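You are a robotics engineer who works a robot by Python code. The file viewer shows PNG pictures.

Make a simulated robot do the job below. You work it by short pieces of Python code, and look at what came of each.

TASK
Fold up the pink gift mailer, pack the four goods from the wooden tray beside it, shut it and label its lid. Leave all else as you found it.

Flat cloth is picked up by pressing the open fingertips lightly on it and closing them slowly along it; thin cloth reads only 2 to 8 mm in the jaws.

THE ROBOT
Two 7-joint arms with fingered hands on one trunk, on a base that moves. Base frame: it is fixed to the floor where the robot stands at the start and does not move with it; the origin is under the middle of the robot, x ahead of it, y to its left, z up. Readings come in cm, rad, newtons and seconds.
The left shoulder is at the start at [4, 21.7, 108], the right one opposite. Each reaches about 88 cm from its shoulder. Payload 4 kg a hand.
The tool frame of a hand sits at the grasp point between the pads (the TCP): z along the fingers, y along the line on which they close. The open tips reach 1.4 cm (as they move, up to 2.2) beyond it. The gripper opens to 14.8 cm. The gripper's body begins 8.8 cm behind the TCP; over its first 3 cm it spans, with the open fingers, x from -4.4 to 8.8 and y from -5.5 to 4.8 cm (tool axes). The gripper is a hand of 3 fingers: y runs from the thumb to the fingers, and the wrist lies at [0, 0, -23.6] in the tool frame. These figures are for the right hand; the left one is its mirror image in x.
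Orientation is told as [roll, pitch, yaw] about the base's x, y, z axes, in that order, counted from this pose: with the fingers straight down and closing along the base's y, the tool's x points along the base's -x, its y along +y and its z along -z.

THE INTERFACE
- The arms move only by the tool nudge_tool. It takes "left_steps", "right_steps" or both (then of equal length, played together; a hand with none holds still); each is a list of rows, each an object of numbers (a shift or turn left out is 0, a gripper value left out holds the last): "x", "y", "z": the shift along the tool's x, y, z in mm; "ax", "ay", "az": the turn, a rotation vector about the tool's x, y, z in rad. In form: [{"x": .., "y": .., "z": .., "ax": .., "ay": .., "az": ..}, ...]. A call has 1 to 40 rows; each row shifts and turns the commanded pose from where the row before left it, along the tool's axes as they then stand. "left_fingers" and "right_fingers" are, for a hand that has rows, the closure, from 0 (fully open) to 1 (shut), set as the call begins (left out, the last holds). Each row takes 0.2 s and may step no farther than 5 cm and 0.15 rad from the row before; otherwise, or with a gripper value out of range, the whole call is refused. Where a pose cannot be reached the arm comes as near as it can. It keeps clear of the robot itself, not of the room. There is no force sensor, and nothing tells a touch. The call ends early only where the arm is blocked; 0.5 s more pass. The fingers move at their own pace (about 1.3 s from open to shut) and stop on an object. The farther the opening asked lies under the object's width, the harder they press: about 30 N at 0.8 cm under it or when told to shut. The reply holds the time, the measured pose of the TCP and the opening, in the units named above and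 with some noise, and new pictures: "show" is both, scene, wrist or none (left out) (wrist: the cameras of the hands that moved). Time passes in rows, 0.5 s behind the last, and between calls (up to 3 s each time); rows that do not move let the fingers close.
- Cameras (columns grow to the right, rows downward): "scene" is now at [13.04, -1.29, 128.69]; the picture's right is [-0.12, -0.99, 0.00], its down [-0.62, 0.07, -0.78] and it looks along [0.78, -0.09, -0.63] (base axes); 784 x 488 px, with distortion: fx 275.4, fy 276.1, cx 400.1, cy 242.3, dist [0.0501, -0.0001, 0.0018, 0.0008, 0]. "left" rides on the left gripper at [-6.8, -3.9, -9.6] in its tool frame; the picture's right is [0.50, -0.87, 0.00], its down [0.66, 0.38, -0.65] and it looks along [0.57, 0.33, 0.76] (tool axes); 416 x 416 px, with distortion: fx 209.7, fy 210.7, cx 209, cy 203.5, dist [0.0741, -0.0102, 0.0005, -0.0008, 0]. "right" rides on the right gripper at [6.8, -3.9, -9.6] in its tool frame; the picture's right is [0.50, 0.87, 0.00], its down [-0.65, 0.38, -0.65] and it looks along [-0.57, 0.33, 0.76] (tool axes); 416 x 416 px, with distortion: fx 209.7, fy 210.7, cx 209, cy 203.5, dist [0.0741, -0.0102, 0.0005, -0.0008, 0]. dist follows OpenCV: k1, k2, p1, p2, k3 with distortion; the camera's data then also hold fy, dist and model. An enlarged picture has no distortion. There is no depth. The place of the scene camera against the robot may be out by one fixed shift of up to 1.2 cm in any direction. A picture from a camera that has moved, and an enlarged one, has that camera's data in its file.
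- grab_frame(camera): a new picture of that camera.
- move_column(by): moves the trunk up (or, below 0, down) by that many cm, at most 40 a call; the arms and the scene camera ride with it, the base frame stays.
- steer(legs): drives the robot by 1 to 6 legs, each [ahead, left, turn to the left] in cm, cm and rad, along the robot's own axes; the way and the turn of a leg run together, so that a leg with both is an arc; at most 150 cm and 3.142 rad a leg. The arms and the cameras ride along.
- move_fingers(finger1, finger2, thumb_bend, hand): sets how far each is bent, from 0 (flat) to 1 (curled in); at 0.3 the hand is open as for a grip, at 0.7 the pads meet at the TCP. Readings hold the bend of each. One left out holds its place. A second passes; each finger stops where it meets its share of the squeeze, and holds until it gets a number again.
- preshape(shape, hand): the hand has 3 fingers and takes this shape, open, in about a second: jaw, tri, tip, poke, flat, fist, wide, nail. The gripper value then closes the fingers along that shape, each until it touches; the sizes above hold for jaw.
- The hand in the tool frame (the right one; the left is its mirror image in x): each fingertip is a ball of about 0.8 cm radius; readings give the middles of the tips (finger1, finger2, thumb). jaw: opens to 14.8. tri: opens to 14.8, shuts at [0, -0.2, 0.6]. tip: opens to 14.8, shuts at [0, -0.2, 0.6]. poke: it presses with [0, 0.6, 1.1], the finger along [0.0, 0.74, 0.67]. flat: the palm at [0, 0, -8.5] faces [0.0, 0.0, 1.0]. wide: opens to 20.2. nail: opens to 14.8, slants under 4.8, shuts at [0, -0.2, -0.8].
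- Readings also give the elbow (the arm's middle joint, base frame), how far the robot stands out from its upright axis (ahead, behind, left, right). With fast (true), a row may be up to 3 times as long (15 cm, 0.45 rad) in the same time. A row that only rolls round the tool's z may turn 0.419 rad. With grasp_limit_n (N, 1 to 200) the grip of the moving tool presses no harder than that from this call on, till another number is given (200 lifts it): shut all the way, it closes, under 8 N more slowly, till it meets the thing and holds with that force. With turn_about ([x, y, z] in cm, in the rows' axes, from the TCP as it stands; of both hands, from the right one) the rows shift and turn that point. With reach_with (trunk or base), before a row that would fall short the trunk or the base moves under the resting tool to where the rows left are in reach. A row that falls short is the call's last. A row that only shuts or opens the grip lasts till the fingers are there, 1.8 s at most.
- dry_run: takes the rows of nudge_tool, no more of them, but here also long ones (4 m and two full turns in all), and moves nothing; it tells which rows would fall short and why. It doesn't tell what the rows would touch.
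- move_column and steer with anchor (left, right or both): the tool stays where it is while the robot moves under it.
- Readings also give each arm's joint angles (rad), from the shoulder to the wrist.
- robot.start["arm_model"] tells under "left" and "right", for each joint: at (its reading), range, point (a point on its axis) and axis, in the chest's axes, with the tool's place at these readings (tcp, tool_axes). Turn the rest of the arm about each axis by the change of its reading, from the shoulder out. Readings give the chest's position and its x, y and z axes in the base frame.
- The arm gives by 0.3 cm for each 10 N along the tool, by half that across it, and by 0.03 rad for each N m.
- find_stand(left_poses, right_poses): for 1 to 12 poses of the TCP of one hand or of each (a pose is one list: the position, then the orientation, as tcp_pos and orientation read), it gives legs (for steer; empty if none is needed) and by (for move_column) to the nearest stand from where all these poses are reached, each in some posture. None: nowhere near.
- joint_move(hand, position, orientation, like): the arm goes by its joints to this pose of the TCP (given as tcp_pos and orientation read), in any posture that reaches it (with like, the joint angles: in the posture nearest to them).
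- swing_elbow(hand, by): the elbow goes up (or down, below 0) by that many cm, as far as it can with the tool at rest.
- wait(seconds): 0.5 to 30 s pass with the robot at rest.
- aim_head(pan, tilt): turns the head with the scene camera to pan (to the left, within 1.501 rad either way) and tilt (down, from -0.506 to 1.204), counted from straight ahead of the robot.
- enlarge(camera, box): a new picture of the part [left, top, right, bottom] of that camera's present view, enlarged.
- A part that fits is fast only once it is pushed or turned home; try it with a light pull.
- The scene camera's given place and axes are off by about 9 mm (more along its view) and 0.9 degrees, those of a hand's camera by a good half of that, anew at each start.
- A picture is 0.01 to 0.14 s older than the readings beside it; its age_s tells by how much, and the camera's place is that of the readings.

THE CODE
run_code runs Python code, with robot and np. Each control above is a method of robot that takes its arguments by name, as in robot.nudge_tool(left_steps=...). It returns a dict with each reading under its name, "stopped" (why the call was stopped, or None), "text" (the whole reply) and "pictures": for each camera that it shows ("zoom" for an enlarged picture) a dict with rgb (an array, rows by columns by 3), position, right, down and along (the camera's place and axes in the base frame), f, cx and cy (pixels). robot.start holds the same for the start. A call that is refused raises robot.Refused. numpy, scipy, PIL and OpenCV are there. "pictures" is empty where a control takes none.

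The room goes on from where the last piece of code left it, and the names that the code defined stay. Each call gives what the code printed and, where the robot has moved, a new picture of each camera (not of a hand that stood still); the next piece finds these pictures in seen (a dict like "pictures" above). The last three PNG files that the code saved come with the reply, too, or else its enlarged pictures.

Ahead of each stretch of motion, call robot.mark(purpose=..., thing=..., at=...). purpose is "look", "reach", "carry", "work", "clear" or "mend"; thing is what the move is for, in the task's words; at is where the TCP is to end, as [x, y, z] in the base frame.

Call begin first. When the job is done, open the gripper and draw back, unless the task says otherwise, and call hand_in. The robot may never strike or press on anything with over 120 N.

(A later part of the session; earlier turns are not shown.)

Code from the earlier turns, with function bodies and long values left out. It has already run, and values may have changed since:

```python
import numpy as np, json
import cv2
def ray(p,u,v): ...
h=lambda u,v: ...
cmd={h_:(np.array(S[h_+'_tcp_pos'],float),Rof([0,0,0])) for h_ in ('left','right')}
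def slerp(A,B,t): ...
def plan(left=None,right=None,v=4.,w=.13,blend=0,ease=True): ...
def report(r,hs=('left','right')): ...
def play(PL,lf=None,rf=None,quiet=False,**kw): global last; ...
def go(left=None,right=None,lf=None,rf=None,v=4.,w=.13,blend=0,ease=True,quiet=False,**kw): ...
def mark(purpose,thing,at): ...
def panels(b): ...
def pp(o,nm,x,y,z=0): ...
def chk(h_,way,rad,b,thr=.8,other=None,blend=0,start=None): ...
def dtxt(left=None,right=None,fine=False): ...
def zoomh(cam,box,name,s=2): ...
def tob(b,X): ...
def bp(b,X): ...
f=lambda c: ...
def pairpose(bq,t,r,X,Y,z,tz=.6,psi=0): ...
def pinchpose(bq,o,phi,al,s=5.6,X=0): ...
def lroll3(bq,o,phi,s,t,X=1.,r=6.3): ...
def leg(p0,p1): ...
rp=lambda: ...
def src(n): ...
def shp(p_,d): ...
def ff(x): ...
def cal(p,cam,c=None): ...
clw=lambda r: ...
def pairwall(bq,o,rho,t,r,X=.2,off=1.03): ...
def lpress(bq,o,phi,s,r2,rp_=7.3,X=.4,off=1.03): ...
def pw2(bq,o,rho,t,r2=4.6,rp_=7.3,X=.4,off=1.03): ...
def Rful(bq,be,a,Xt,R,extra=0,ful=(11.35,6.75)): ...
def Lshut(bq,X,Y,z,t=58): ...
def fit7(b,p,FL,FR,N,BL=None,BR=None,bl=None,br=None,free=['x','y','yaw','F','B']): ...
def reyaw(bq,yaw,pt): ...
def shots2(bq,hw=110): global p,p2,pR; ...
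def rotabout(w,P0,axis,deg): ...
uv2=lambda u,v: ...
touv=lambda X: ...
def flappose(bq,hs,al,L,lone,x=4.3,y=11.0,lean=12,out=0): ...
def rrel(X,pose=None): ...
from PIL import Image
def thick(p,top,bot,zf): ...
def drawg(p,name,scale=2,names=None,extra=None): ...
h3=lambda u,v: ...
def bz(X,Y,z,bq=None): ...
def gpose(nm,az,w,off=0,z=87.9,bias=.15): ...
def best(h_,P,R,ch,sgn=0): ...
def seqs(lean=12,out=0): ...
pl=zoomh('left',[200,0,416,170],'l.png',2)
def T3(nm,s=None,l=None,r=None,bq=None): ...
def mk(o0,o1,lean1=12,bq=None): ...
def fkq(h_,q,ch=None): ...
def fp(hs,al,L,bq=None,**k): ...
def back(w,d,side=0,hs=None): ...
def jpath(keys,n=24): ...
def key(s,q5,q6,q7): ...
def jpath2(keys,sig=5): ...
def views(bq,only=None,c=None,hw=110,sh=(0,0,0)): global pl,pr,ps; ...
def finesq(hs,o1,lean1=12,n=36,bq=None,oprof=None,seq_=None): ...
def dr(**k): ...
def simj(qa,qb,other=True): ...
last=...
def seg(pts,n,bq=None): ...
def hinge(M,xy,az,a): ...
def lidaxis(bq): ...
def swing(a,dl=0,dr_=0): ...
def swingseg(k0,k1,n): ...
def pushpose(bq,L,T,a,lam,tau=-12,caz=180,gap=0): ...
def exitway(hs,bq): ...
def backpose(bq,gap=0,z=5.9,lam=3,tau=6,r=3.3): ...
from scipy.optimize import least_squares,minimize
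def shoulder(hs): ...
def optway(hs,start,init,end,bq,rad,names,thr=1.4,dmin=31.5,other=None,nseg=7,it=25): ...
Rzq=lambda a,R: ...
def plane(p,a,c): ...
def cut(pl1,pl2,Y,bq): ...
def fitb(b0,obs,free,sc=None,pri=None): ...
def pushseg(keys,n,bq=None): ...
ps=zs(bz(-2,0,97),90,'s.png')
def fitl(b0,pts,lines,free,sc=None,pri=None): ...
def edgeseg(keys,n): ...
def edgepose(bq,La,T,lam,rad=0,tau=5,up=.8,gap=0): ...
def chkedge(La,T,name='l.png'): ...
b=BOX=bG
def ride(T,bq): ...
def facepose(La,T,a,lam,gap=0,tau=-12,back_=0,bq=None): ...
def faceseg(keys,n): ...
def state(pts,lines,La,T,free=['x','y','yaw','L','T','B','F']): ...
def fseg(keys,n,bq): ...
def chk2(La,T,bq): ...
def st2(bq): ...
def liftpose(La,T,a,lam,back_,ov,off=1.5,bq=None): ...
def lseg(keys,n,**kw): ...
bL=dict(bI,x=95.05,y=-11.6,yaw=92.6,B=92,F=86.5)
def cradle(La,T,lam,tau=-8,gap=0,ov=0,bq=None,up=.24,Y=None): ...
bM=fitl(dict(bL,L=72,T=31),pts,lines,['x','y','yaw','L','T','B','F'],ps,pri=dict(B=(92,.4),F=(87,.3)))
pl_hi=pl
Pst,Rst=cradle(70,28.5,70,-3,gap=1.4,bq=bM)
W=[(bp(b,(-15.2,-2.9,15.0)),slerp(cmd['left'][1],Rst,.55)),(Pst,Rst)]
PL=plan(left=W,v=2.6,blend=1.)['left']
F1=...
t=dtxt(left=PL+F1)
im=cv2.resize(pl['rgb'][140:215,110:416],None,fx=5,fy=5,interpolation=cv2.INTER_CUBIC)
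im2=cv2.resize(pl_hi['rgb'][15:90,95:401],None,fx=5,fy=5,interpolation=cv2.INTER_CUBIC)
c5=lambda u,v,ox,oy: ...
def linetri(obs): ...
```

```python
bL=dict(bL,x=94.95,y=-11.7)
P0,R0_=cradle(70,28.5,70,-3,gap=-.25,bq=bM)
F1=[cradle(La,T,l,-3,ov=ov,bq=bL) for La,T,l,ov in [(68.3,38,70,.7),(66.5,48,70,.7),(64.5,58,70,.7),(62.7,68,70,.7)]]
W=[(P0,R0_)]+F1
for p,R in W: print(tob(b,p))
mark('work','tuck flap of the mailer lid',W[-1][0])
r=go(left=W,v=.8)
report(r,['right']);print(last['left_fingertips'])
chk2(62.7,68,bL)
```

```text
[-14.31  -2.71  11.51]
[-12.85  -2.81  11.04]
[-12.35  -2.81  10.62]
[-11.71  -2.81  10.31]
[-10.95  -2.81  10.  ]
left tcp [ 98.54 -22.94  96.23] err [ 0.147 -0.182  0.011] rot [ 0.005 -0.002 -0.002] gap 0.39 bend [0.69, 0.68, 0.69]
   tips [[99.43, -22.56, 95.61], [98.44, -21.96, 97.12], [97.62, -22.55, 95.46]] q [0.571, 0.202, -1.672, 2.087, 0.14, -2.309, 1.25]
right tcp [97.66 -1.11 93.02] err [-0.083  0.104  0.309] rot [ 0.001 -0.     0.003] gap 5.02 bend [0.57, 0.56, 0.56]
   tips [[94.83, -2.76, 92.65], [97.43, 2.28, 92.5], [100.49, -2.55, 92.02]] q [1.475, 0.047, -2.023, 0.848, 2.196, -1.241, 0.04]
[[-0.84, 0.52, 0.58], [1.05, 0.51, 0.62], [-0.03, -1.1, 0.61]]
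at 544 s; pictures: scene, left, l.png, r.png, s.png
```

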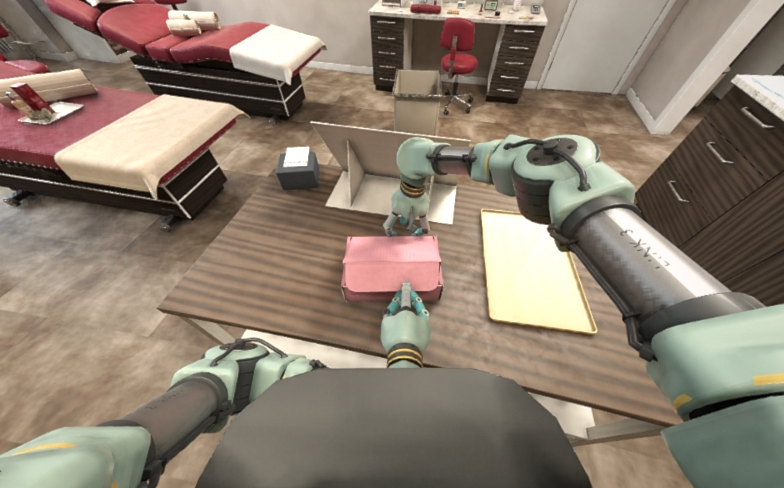

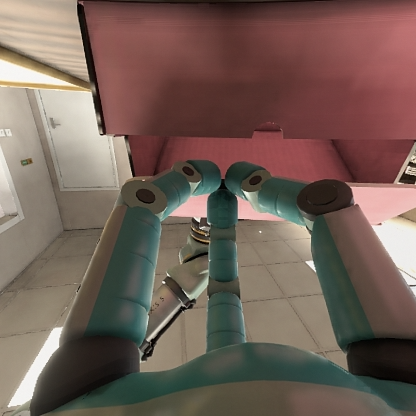

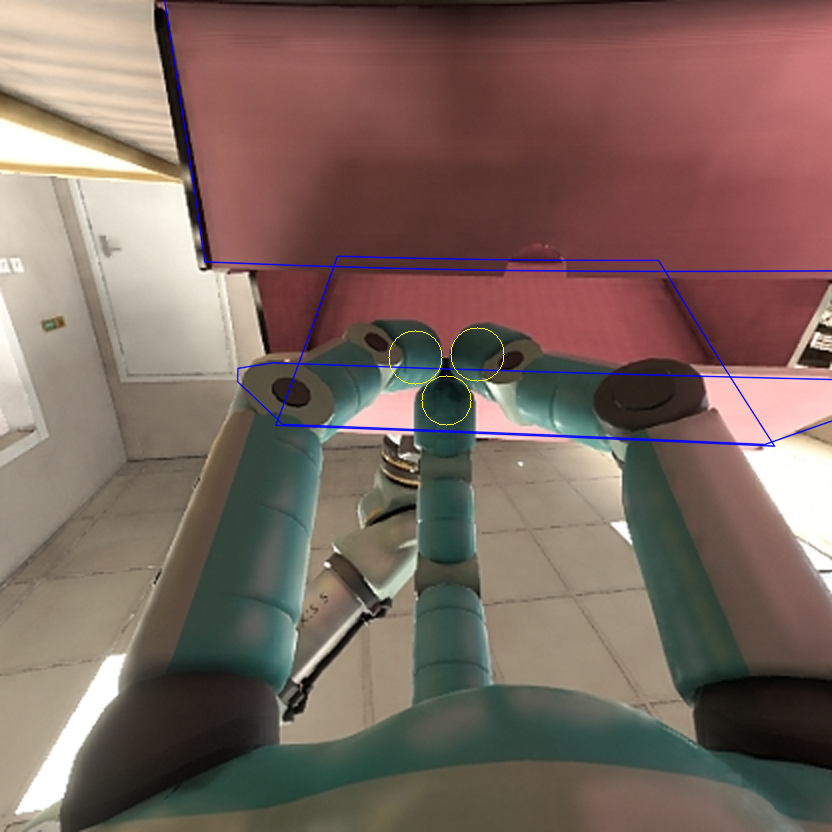

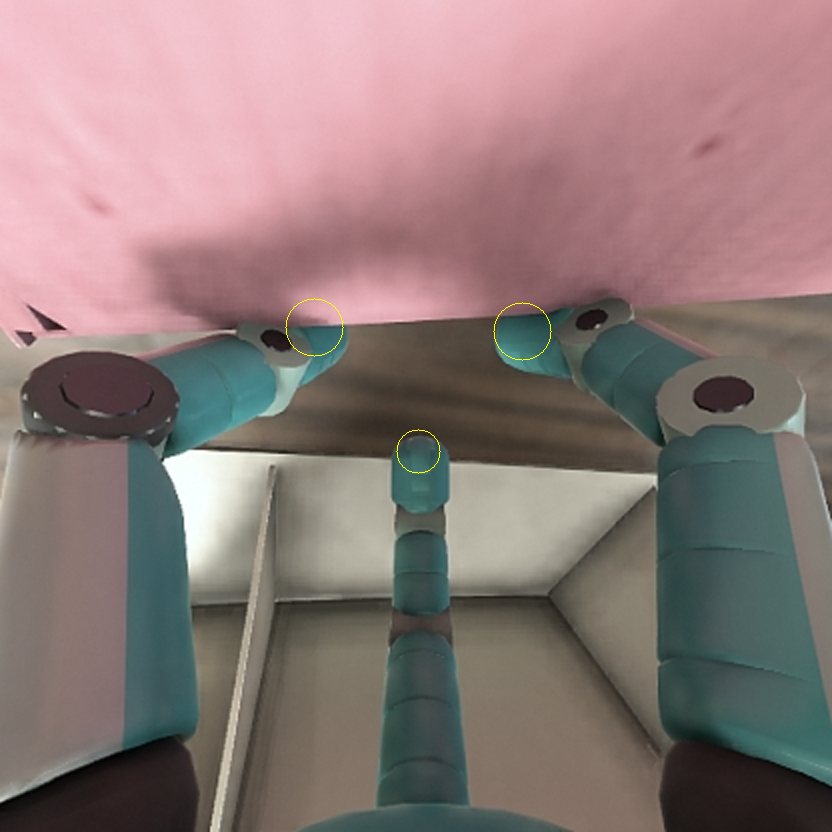

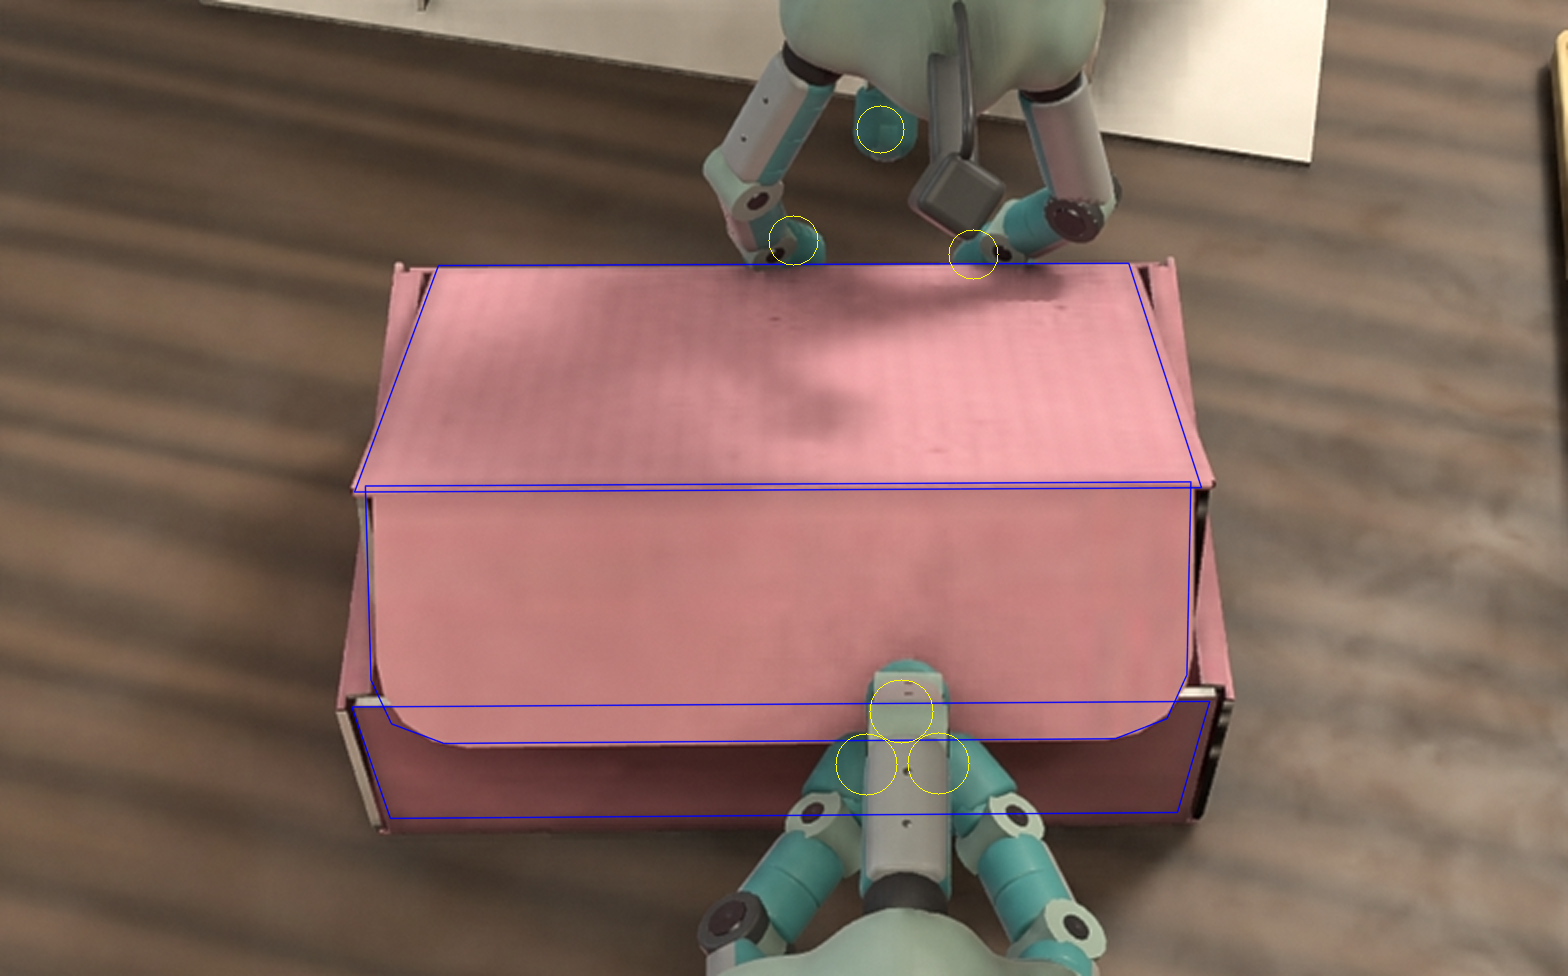

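```python
F2=[cradle(La,T,l,-3,ov=ov,bq=bL) for La,T,l,ov in [(60.7,80,70.5,.6),(58.8,92,71,.5),(57,104,72,.45),(55.5,115,73,.4),(54.5,124,74,.4)]]
for p,R in F2: print(tob(b,p))
bF=dict(bL,F=90)
print(chk('left',F2,(1,1,1),dict(bF,L=10,T=0),1.5),dtxt(left=F2))
mark('work','tuck flap of the mailer lid',F2[-1][0])
r=go(left=F2,v=1.2)
report(r,['right']);print(last['left_fingertips'])
chk2(54.5,128,bF)
```

```text
[-10.    -2.8    9.68]
[-8.91 -2.8   9.47]
[-7.67 -2.79  9.38]
[-6.47 -2.79  9.42]
[-5.43 -2.79  9.52]
{'F': ('f2d', 0.71, 3, [98.2, -19.1, 95.6])} every row is in reach
left tcp [ 98.25 -17.44  95.66] err [ 0.108 -0.197 -0.078] rot [-0.003 -0.007  0.004] gap 0.35 bend [0.69, 0.7, 0.69]
   tips [[99.13, -17.01, 95.07], [98.23, -16.75, 96.2], [97.43, -16.97, 94.98]] q [0.693, 0.213, -1.705, 1.944, 0.108, -2.152, 1.292]
right tcp [97.66 -1.08 93.02] err [-0.083  0.134  0.309] rot [ 0.001 -0.002  0.002] gap 5.02 bend [0.57, 0.56, 0.56]
   tips [[94.92, -2.87, 92.64], [97.44, 2.31, 92.5], [100.49, -2.52, 92.03]] q [1.477, 0.047, -2.025, 0.852, 2.196, -1.239, 0.045]
[[-0.84, 0.52, 0.58], [0.62, 0.35, 0.51], [-0.02, -0.98, 0.64]]
at 546 s; pictures: scene, left, l.png, r.png, s.png
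```

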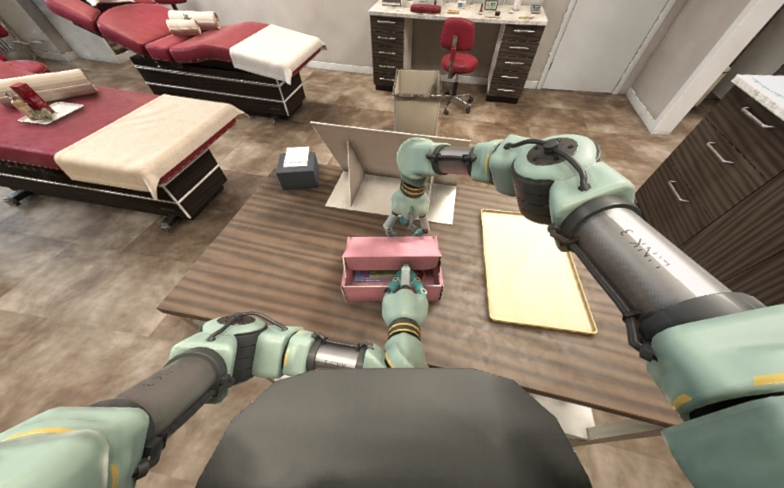

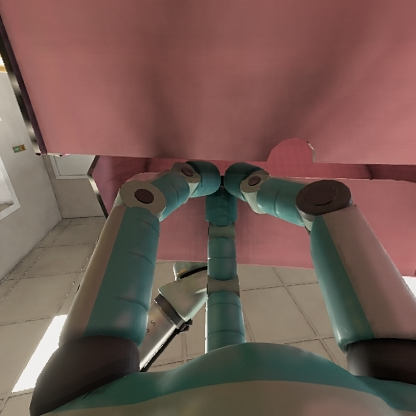

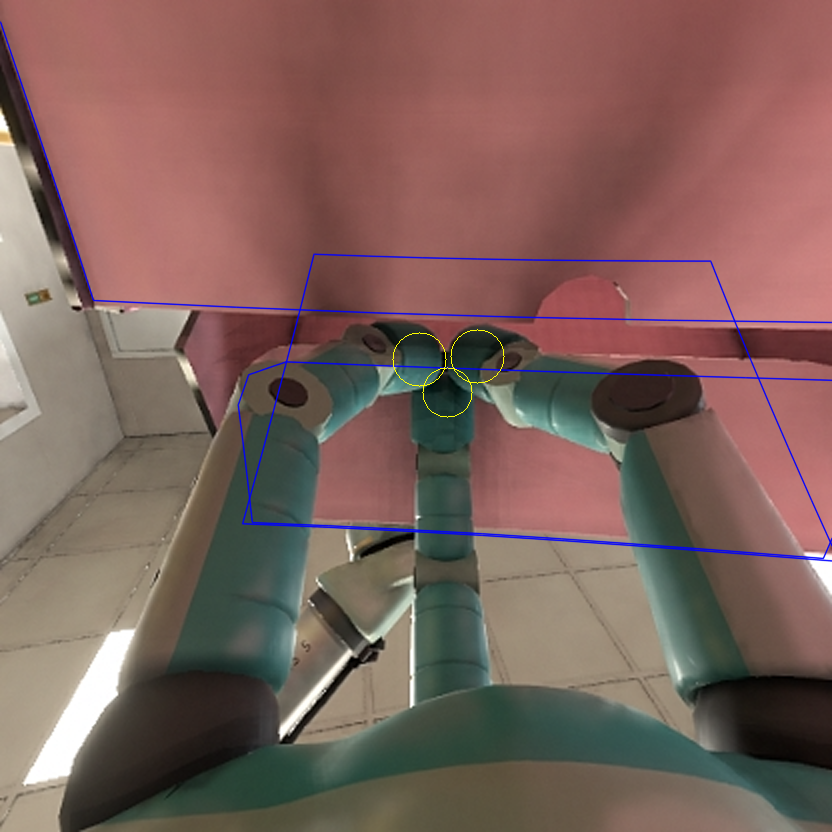

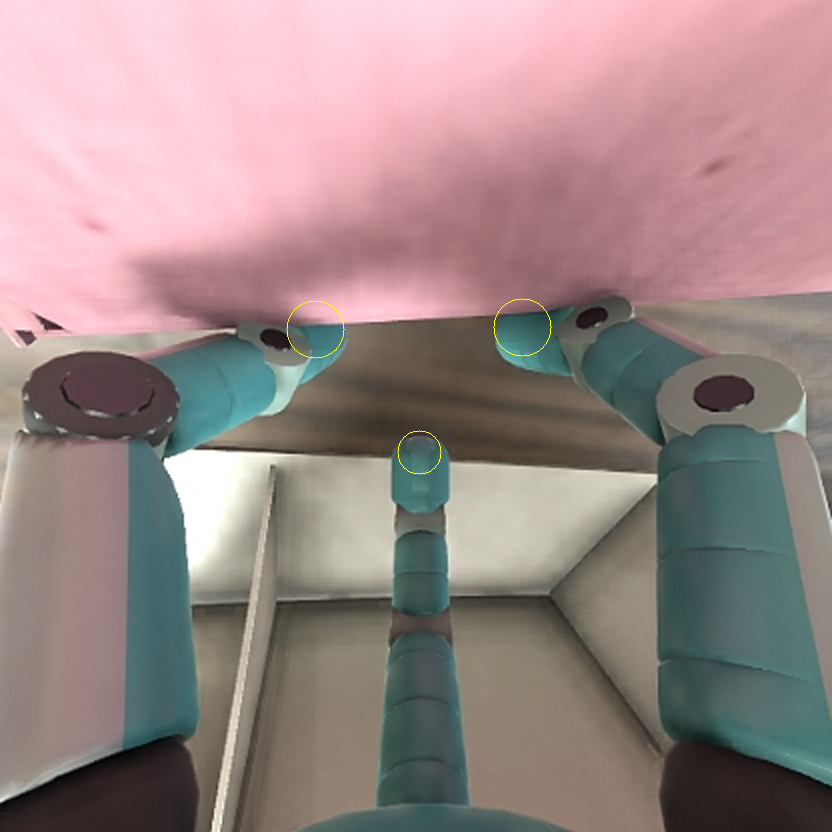

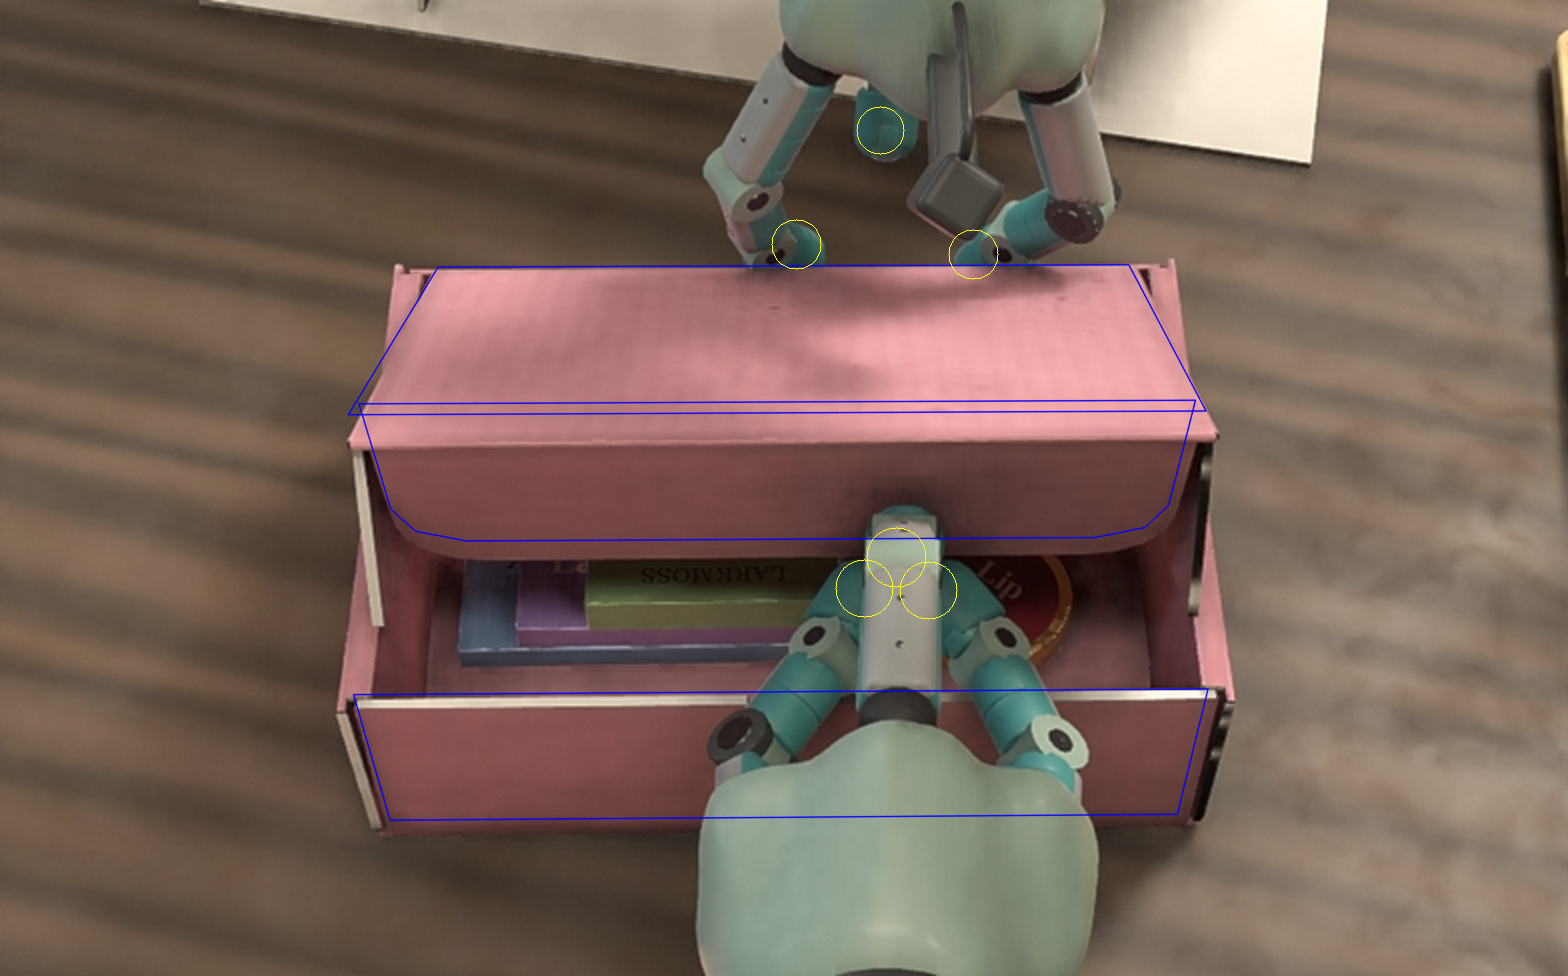

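```python
pts=[(ps,'lid',0,10.72,h(432,268),-.15),(ps,'lid',0,-10.72,h(1139,266),-.15),(ps,'lid',14.88,10.72,h(349,443),-.15),(ps,'lid',14.88,-10.72,h(1218,435),-.15),
(ps,'F',7.1,11.4,h(1215,693),0),(ps,'F',7.1,-11.4,h(357,705),0),(pl,'F',7.1,11.4,h(88,308),-.15)]
lines=[(ps,'tuck',6.45,-.15,h(520,559)),(ps,'tuck',6.45,-.15,h(1060,554)),(pl,'tuck',6.45,-.15,h(300,348)),(pl,'tuck',6.45,-.15,h(780,361)),(pl,'tuck',0,-.15,h(540,534)),(pl,'F',7.1,-.15,h(700,324)),(pl,'F',7.1,-.15,h(400,314))]
bN=fitl(dict(bF,L=56,T=128),pts,lines,['x','y','yaw','L','T','B','F'],ps,pri=dict(B=(92,.4),F=(89,.3)))
st2(bN)
for uv,z in [((590,603),6),((590,603),5.5),((520,630),4),((463,652),1.5)]:
    o_,d=ray(ps,*h(*uv));print(uv,z,tob(b,o_+d*(b['z']+z-o_[2])/d[2]))
```

```text
{'x': 94.89, 'y': -11.67, 'yaw': 92.86, 'L': 53.8, 'T': 132.62, 'B': 93.36, 'F': 90.37} cam [-0.19 -0.17] res [1.1, -0.1, -0.7, -1.5, -0.9, -0.1, 0.2, 0.3, -0.5, 1.3, 0.9, -0.1, 0.1, -3.3, 0.0, -0.0, 0.9, -0.4, -2.3, -0.6, 0.5]
La 57.2 T 132.6 tcp in tuck [ 5.72 -3.07 -1.67] cmd [ 5.67 -2.97 -1.46]
[[7.53, 0.29, 7.29], [-4.97, 0.19, 15.36], [-3.88, 0.2, 9.0], [-7.36, 0.17, 7.1]] [-5.63 -2.89  9.44] [-5.43 -2.79  9.52]
(590, 603) 6 [-3.79  5.54  6.  ]
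(590, 603) 5.5 [-3.47  5.59  5.5 ]
(520, 630) 4 [-3.42  7.71  4.  ]
(463, 652) 1.5 [-2.62  9.69  1.5 ]
at 546 s; pictures: none, as the robot has not moved
```

```python
W=[facepose(La,T,a,lam,gap=g_,tau=-3,bq=bN) for La,T,a,lam,g_ in [(61.5,92,5.8,73,-.2),(61,88,4.6,72,-.2),(60,90,3.0,72,-.2)]]
for p,R in W: print(tob(b,p))
print(chk('left',W,(1,1,1),dict(bN,L=10,T=0),1.5,blend=.7),dtxt(left=W))
mark('work','tuck flap of the mailer lid',W[-1][0])
r=go(left=W,v=1.4,blend=.7)
report(r,['right']);print(last['left_fingertips'])
chk2(60,90,bN)
```

```text
[-9.47 -2.85  9.88]
[-9.13 -2.84 11.34]
[-8.15 -2.84 12.89]
{'F': ('f2d', 0.96, 0, [98.2, -18.1, 95.8])} every row is in reach
left tcp [ 98.17 -20.09  99.16] err [-0.136 -0.126  0.049] rot [ 0.002 -0.003 -0.004] gap 0.42 bend [0.69, 0.68, 0.69]
   tips [[99.05, -19.68, 98.55], [98.12, -19.18, 100.05], [97.35, -19.63, 98.46]] q [0.637, 0.208, -1.627, 2.108, 0.178, -2.299, 1.215]
right tcp [97.65 -1.06 92.82] err [-0.093  0.154  0.109] rot [-0.  0. -0.] gap 5.11 bend [0.56, 0.56, 0.56]
   tips [[94.77, -2.77, 92.42], [97.43, 2.33, 92.3], [100.48, -2.51, 91.82]] q [1.477, 0.049, -2.025, 0.853, 2.196, -1.237, 0.045]
[[-0.84, 0.52, 0.58], [0.99, 0.53, 0.59], [-0.02, -0.98, 0.64]]
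at 548 s; pictures: scene, left, l.png, r.png, s.png
```

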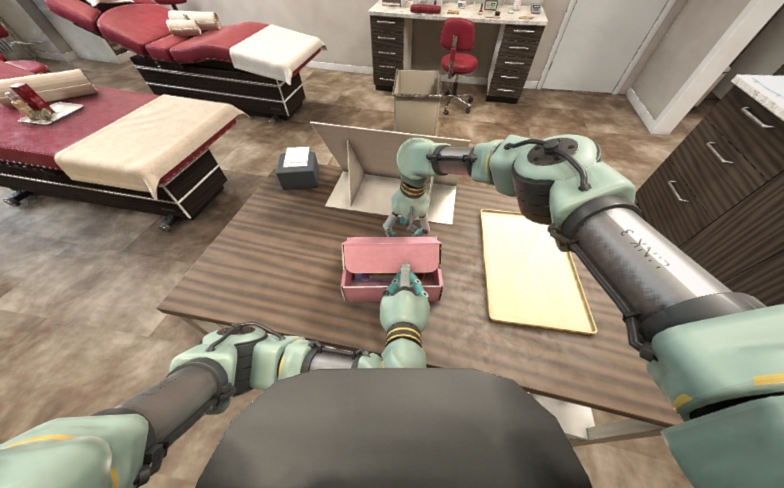

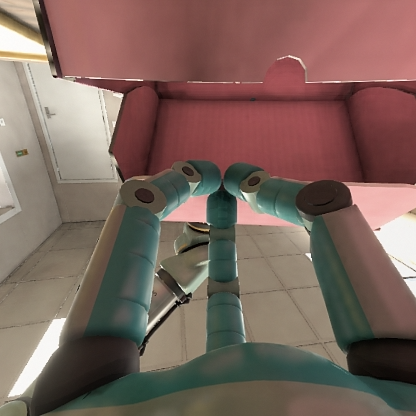

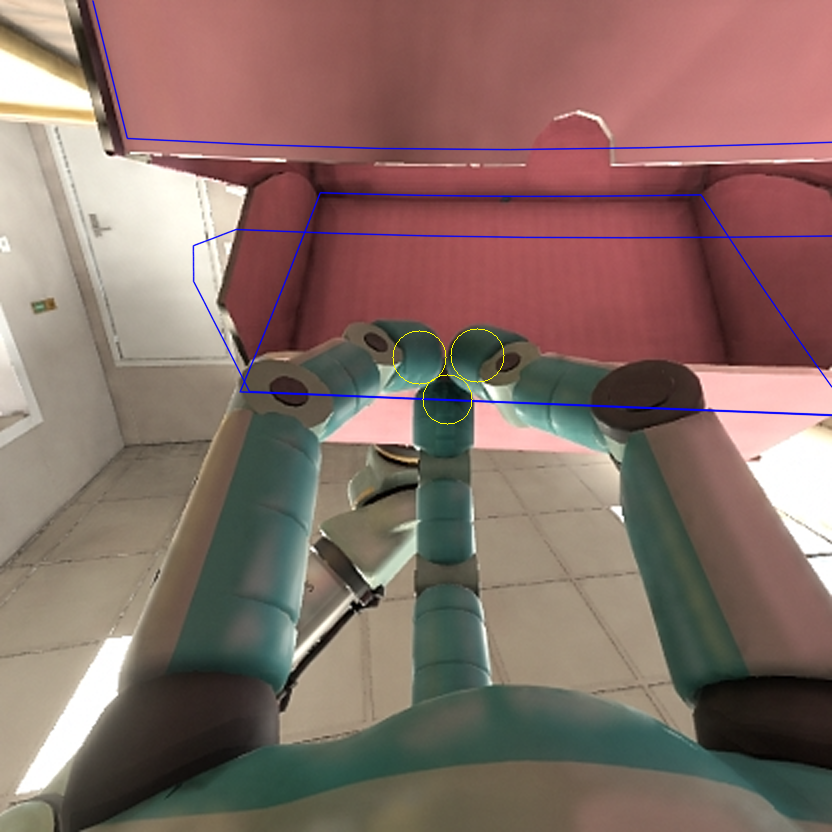

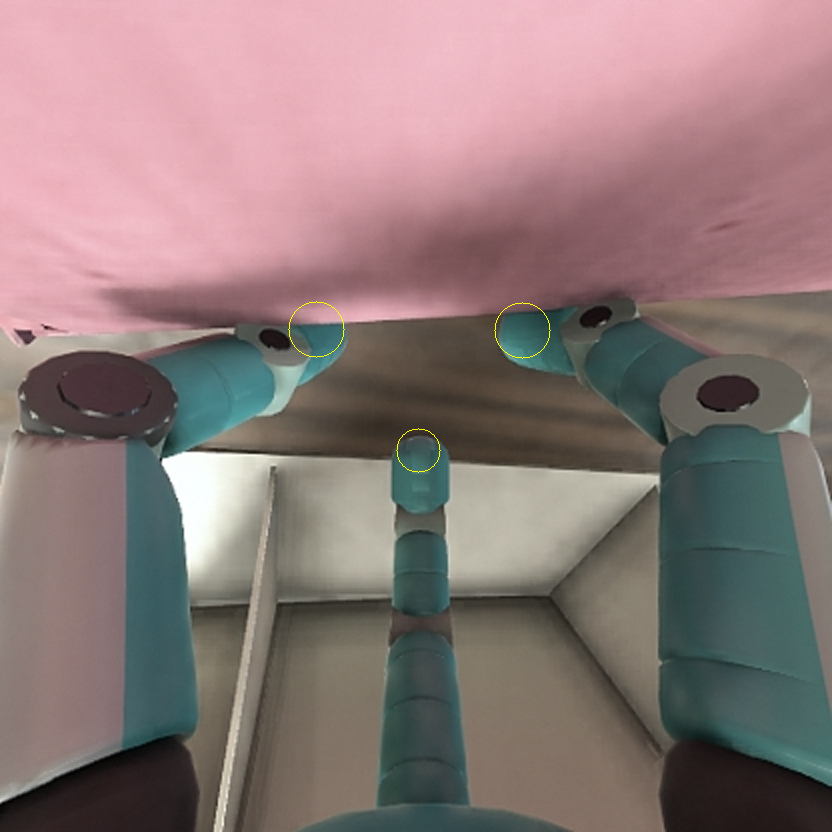

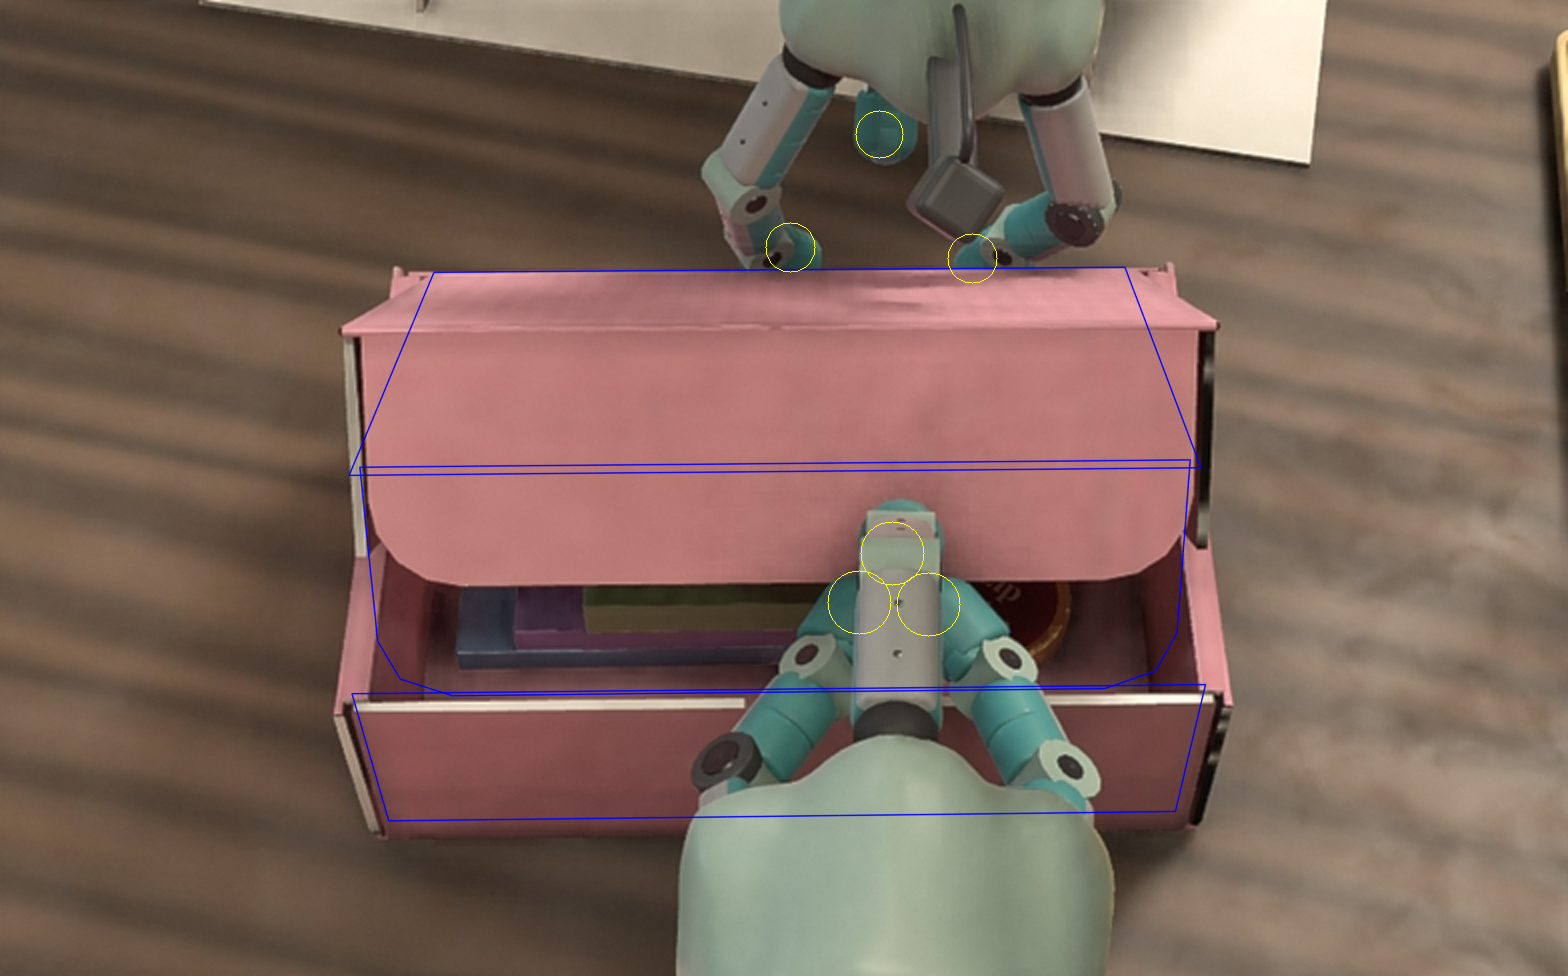

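```python
pts=[(ps,'lid',14.88,10.72,h(342,330),-.15),(ps,'lid',14.88,-10.72,h(1219,324),-.15),
(ps,'F',7.1,11.4,h(1213,697),0),(ps,'F',7.1,-11.4,h(355,709),0),(pl,'F',7.1,11.4,h(116,153),-.15)]
lines=[(ps,'lid',0,-.15,h(600,270)),(ps,'lid',0,-.15,h(1080,268)),(ps,'tuck',6.45,-.15,h(520,584)),(ps,'tuck',6.45,-.15,h(1060,579)),(pl,'tuck',6.45,-.15,h(740,368)),(pl,'tuck',0,-.15,h(540,451)),(pl,'F',7.1,-.15,h(700,163)),(pl,'F',7.1,-.15,h(400,163))]
bO=fitl(dict(bN,L=42,T=90),pts,lines,['x','y','yaw','L','T','B','F'],ps,pri=dict(B=(92,.4),F=(89,.3)))
st2(bO)
zoomh('left',[40,40,200,200],'z1.png',1) if False else None
im=cv2.resize(pl['rgb'][50:200,40:416],None,fx=4,fy=4,interpolation=cv2.INTER_CUBIC);Image.fromarray(im).save('z.png')
```

```text
{'x': 95.47, 'y': -10.98, 'yaw': 92.98, 'L': 42.69, 'T': 96.63, 'B': 92.73, 'F': 91.52} cam [ 0.45 -0.93] res [0.8, -0.4, -1.6, -1.4, -2.1, -0.3, 3.0, -1.0, 0.5, -6.0, 1.5, 0.5, 0.9, 0.3, 0.6, 2.5, -4.4, -3.8]
La 45.4 T 96.6 tcp in tuck [ 7.45 -2.22 -1.76] cmd [ 7.42 -2.37 -1.63]
[[8.27, -0.31, 7.29], [-2.33, -0.41, 17.74], [-6.29, -0.45, 12.65], [-6.55, -0.45, 7.1]] [-8.27 -2.69 12.94] [-8.15 -2.84 12.89]
at 548 s; pictures: z.png
```

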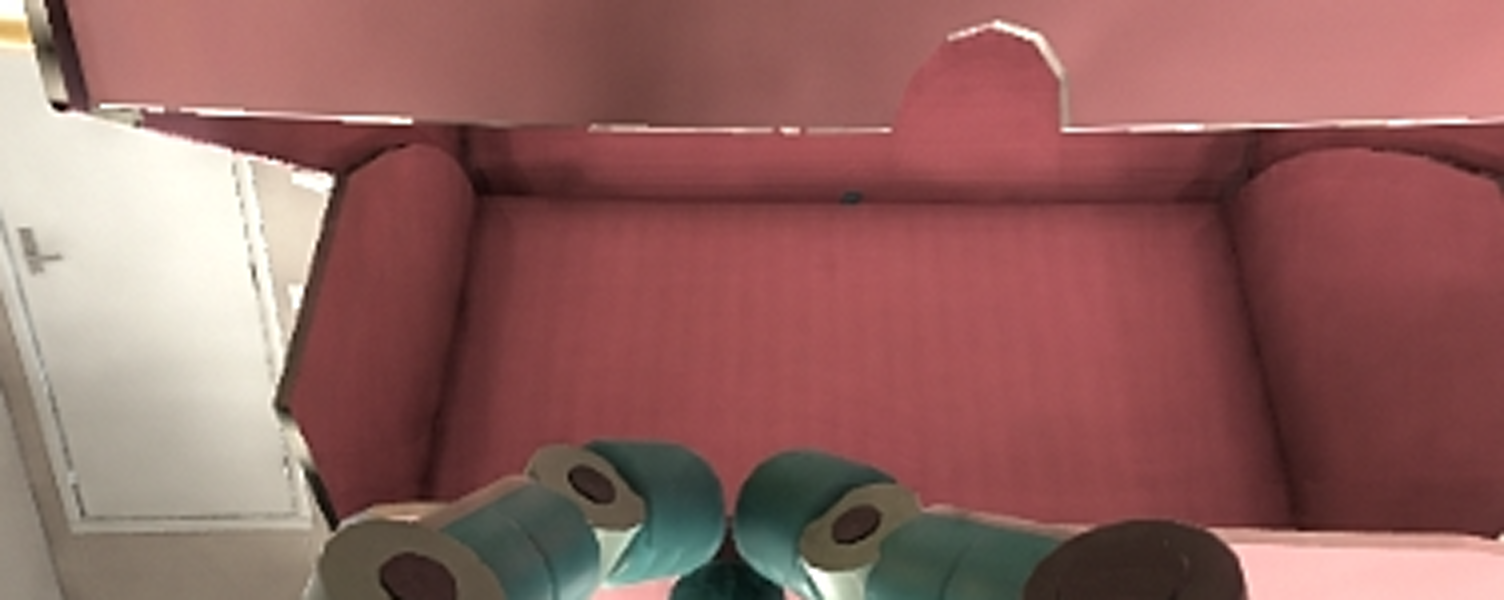

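```python
bN=dict(bN,x=94.95)
W=[cradle(50,82,72,-3,bq=bN),cradle(53,70,70,-3,bq=bN),cradle(53,68,68,-3,gap=.9,bq=bN)]
for p,R in W: print(tob(b,p))
print(dtxt(left=W))
mark('clear','tuck flap of the mailer lid',W[-1][0])
r=go(left=W,v=1.6,blend=.5)
report(r,['right']);print(last['left_fingertips'])
chk2(53,70,bN)
```

```text
[-9.86 -2.85 12.68]
[-10.95  -2.86  12.91]
[-11.9   -2.82  13.48]
every row is in reach
left tcp [ 98.41 -23.69  99.73] err [-0.036  0.019  0.026] rot [ 0.003 -0.004 -0.003] gap 0.47 bend [0.69, 0.69, 0.69]
   tips [[99.3, -23.33, 99.1], [98.45, -22.85, 100.5], [97.59, -23.28, 99.0]] q [0.527, 0.178, -1.566, 2.211, 0.209, -2.407, 1.148]
right tcp [97.67 -1.29 92.77] err [-0.073 -0.076  0.059] rot [-0.001 -0.     0.001] gap 5.09 bend [0.56, 0.56, 0.56]
   tips [[94.92, -3.1, 92.41], [97.45, 2.09, 92.25], [100.5, -2.74, 91.78]] q [1.475, 0.049, -2.025, 0.853, 2.196, -1.237, 0.045]
[[-0.84, 0.52, 0.58], [0.86, 0.56, 0.49], [-0.02, -0.98, 0.64]]
at 549 s; pictures: scene, left, l.png, r.png, s.png
```

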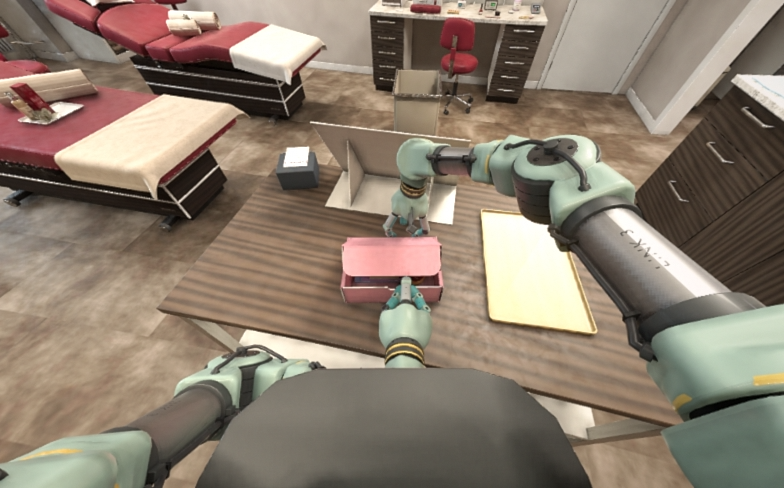

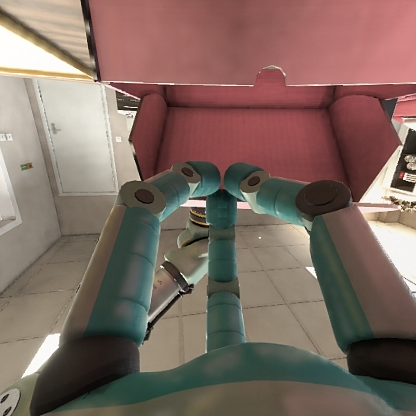

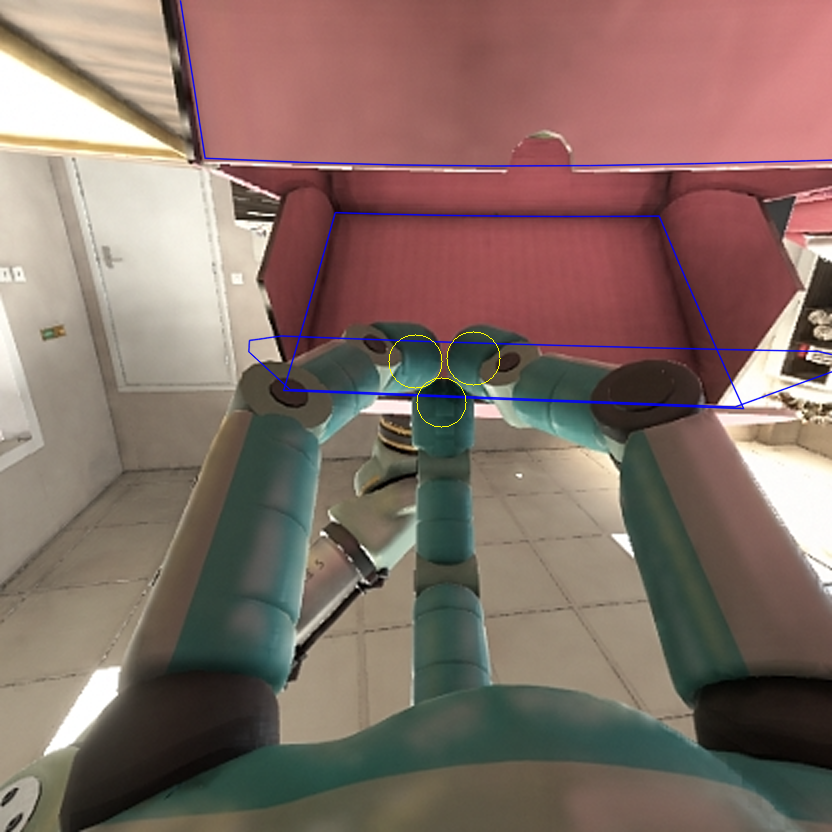

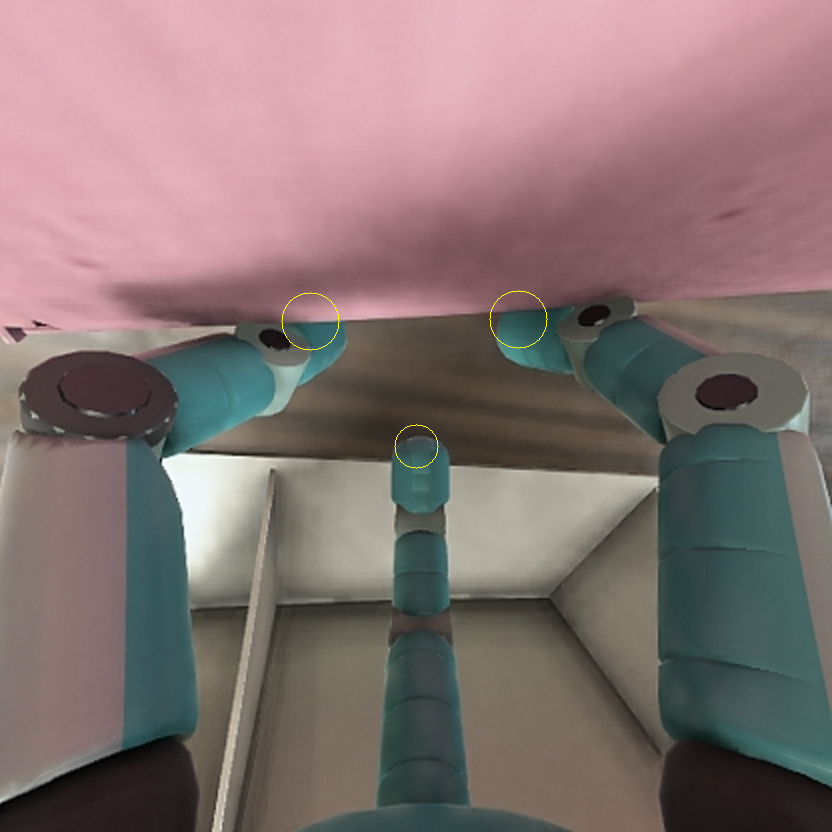

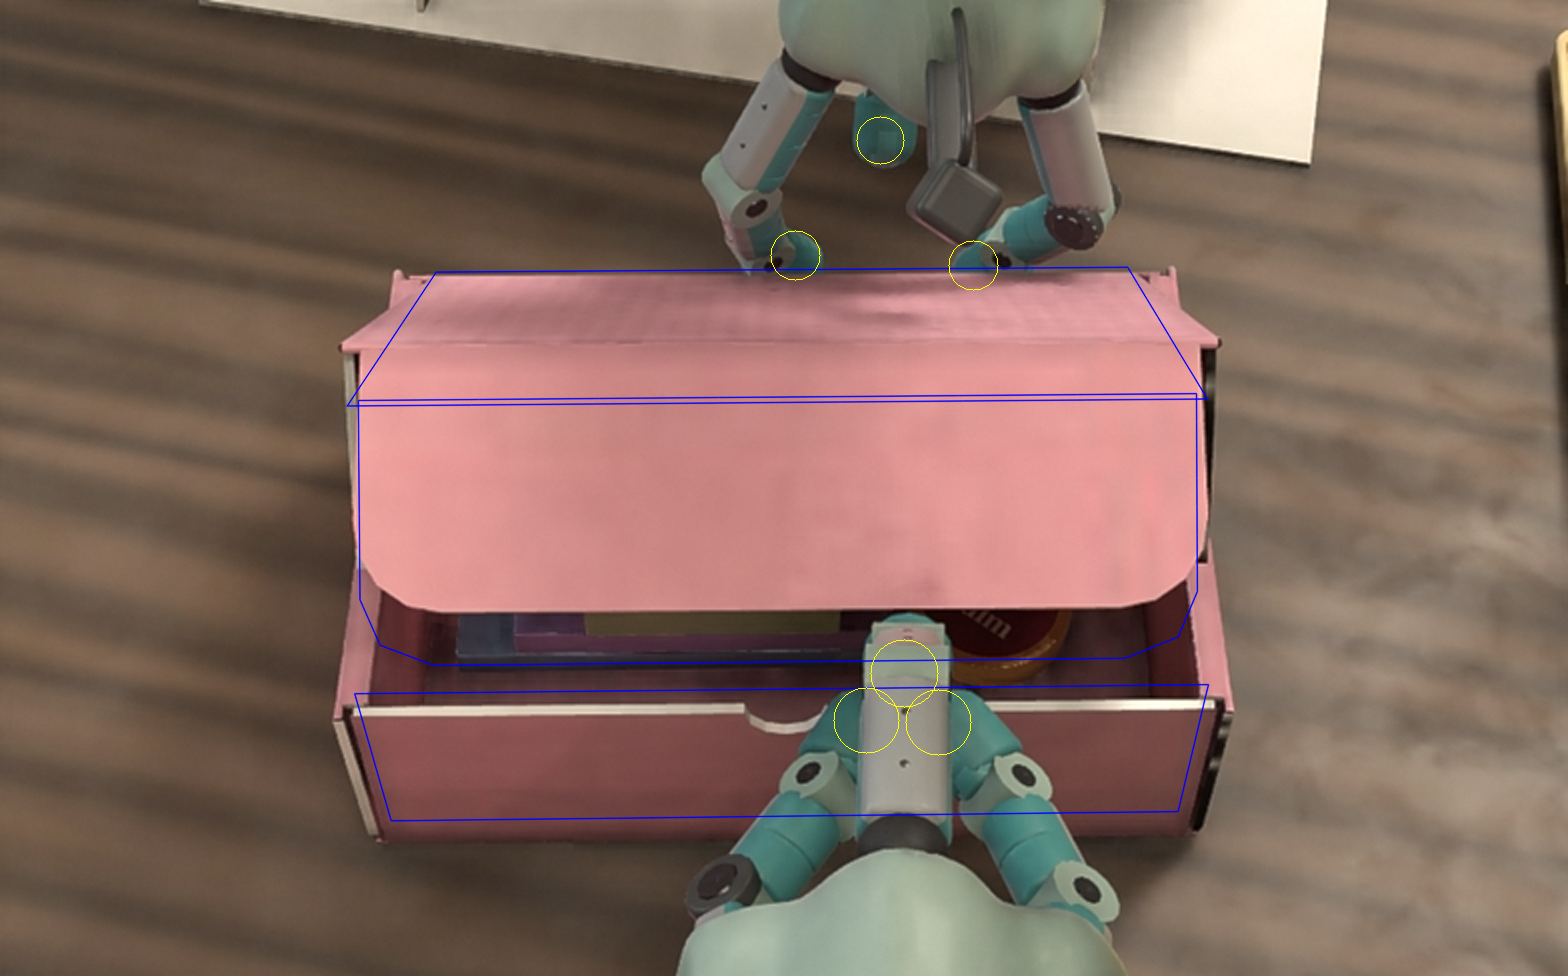

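```python
pts=[(ps,'lid',14.88,10.72,h(341,347),-.15),(ps,'lid',14.88,-10.72,h(1221,343),-.15),
(ps,'F',7.1,11.4,h(1215,704),0),(ps,'F',7.1,-11.4,h(354,712),0),(pl,'F',7.1,11.4,h(200,163),0)]
lines=[(ps,'lid',0,-.15,h(600,273)),(ps,'lid',0,-.15,h(1080,271)),(ps,'tuck',6.45,-.15,h(520,612)),(ps,'tuck',6.45,-.15,h(1060,608)),(pl,'tuck',6.45,-.15,h(540,411)),(pl,'tuck',0,-.15,h(540,419)),(pl,'F',7.1,0,h(700,170)),(pl,'F',7.1,0,h(400,169)),(pl,'lid',0,.15,h(500,215))]
bP=fitl(dict(bN,L=44,T=68),pts,lines,['x','y','yaw','L','T','B','F'],ps,pri=dict(B=(92,.4),F=(89,.3)))
st2(bP)
im=cv2.resize(pl['rgb'][170:230,110:416],None,fx=5,fy=5,interpolation=cv2.INTER_CUBIC);Image.fromarray(im).save('z.png')
```

```text
{'x': 95.16, 'y': -11.36, 'yaw': 92.72, 'L': 43.95, 'T': 65.11, 'B': 93.16, 'F': 90.29} cam [ 0.11 -0.64] res [0.8, -0.1, -1.2, -0.5, -2.0, 0.1, 2.3, -0.3, 0.2, -2.3, 0.1, -0.1, 0.4, 0.3, -0.2, -0.2, -1.9, -1.3, -0.5]
La 47.1 T 65.1 tcp in tuck [ 9.67 -2.66  0.27] cmd [ 9.7  -2.69  0.29]
[[7.86, -0.02, 7.29], [-3.04, -0.08, 17.42], [-9.02, -0.11, 14.98], [-7.06, -0.1, 7.1]] [-11.88  -2.78  13.51] [-11.9   -2.82  13.48]
at 549 s; pictures: z.png
```

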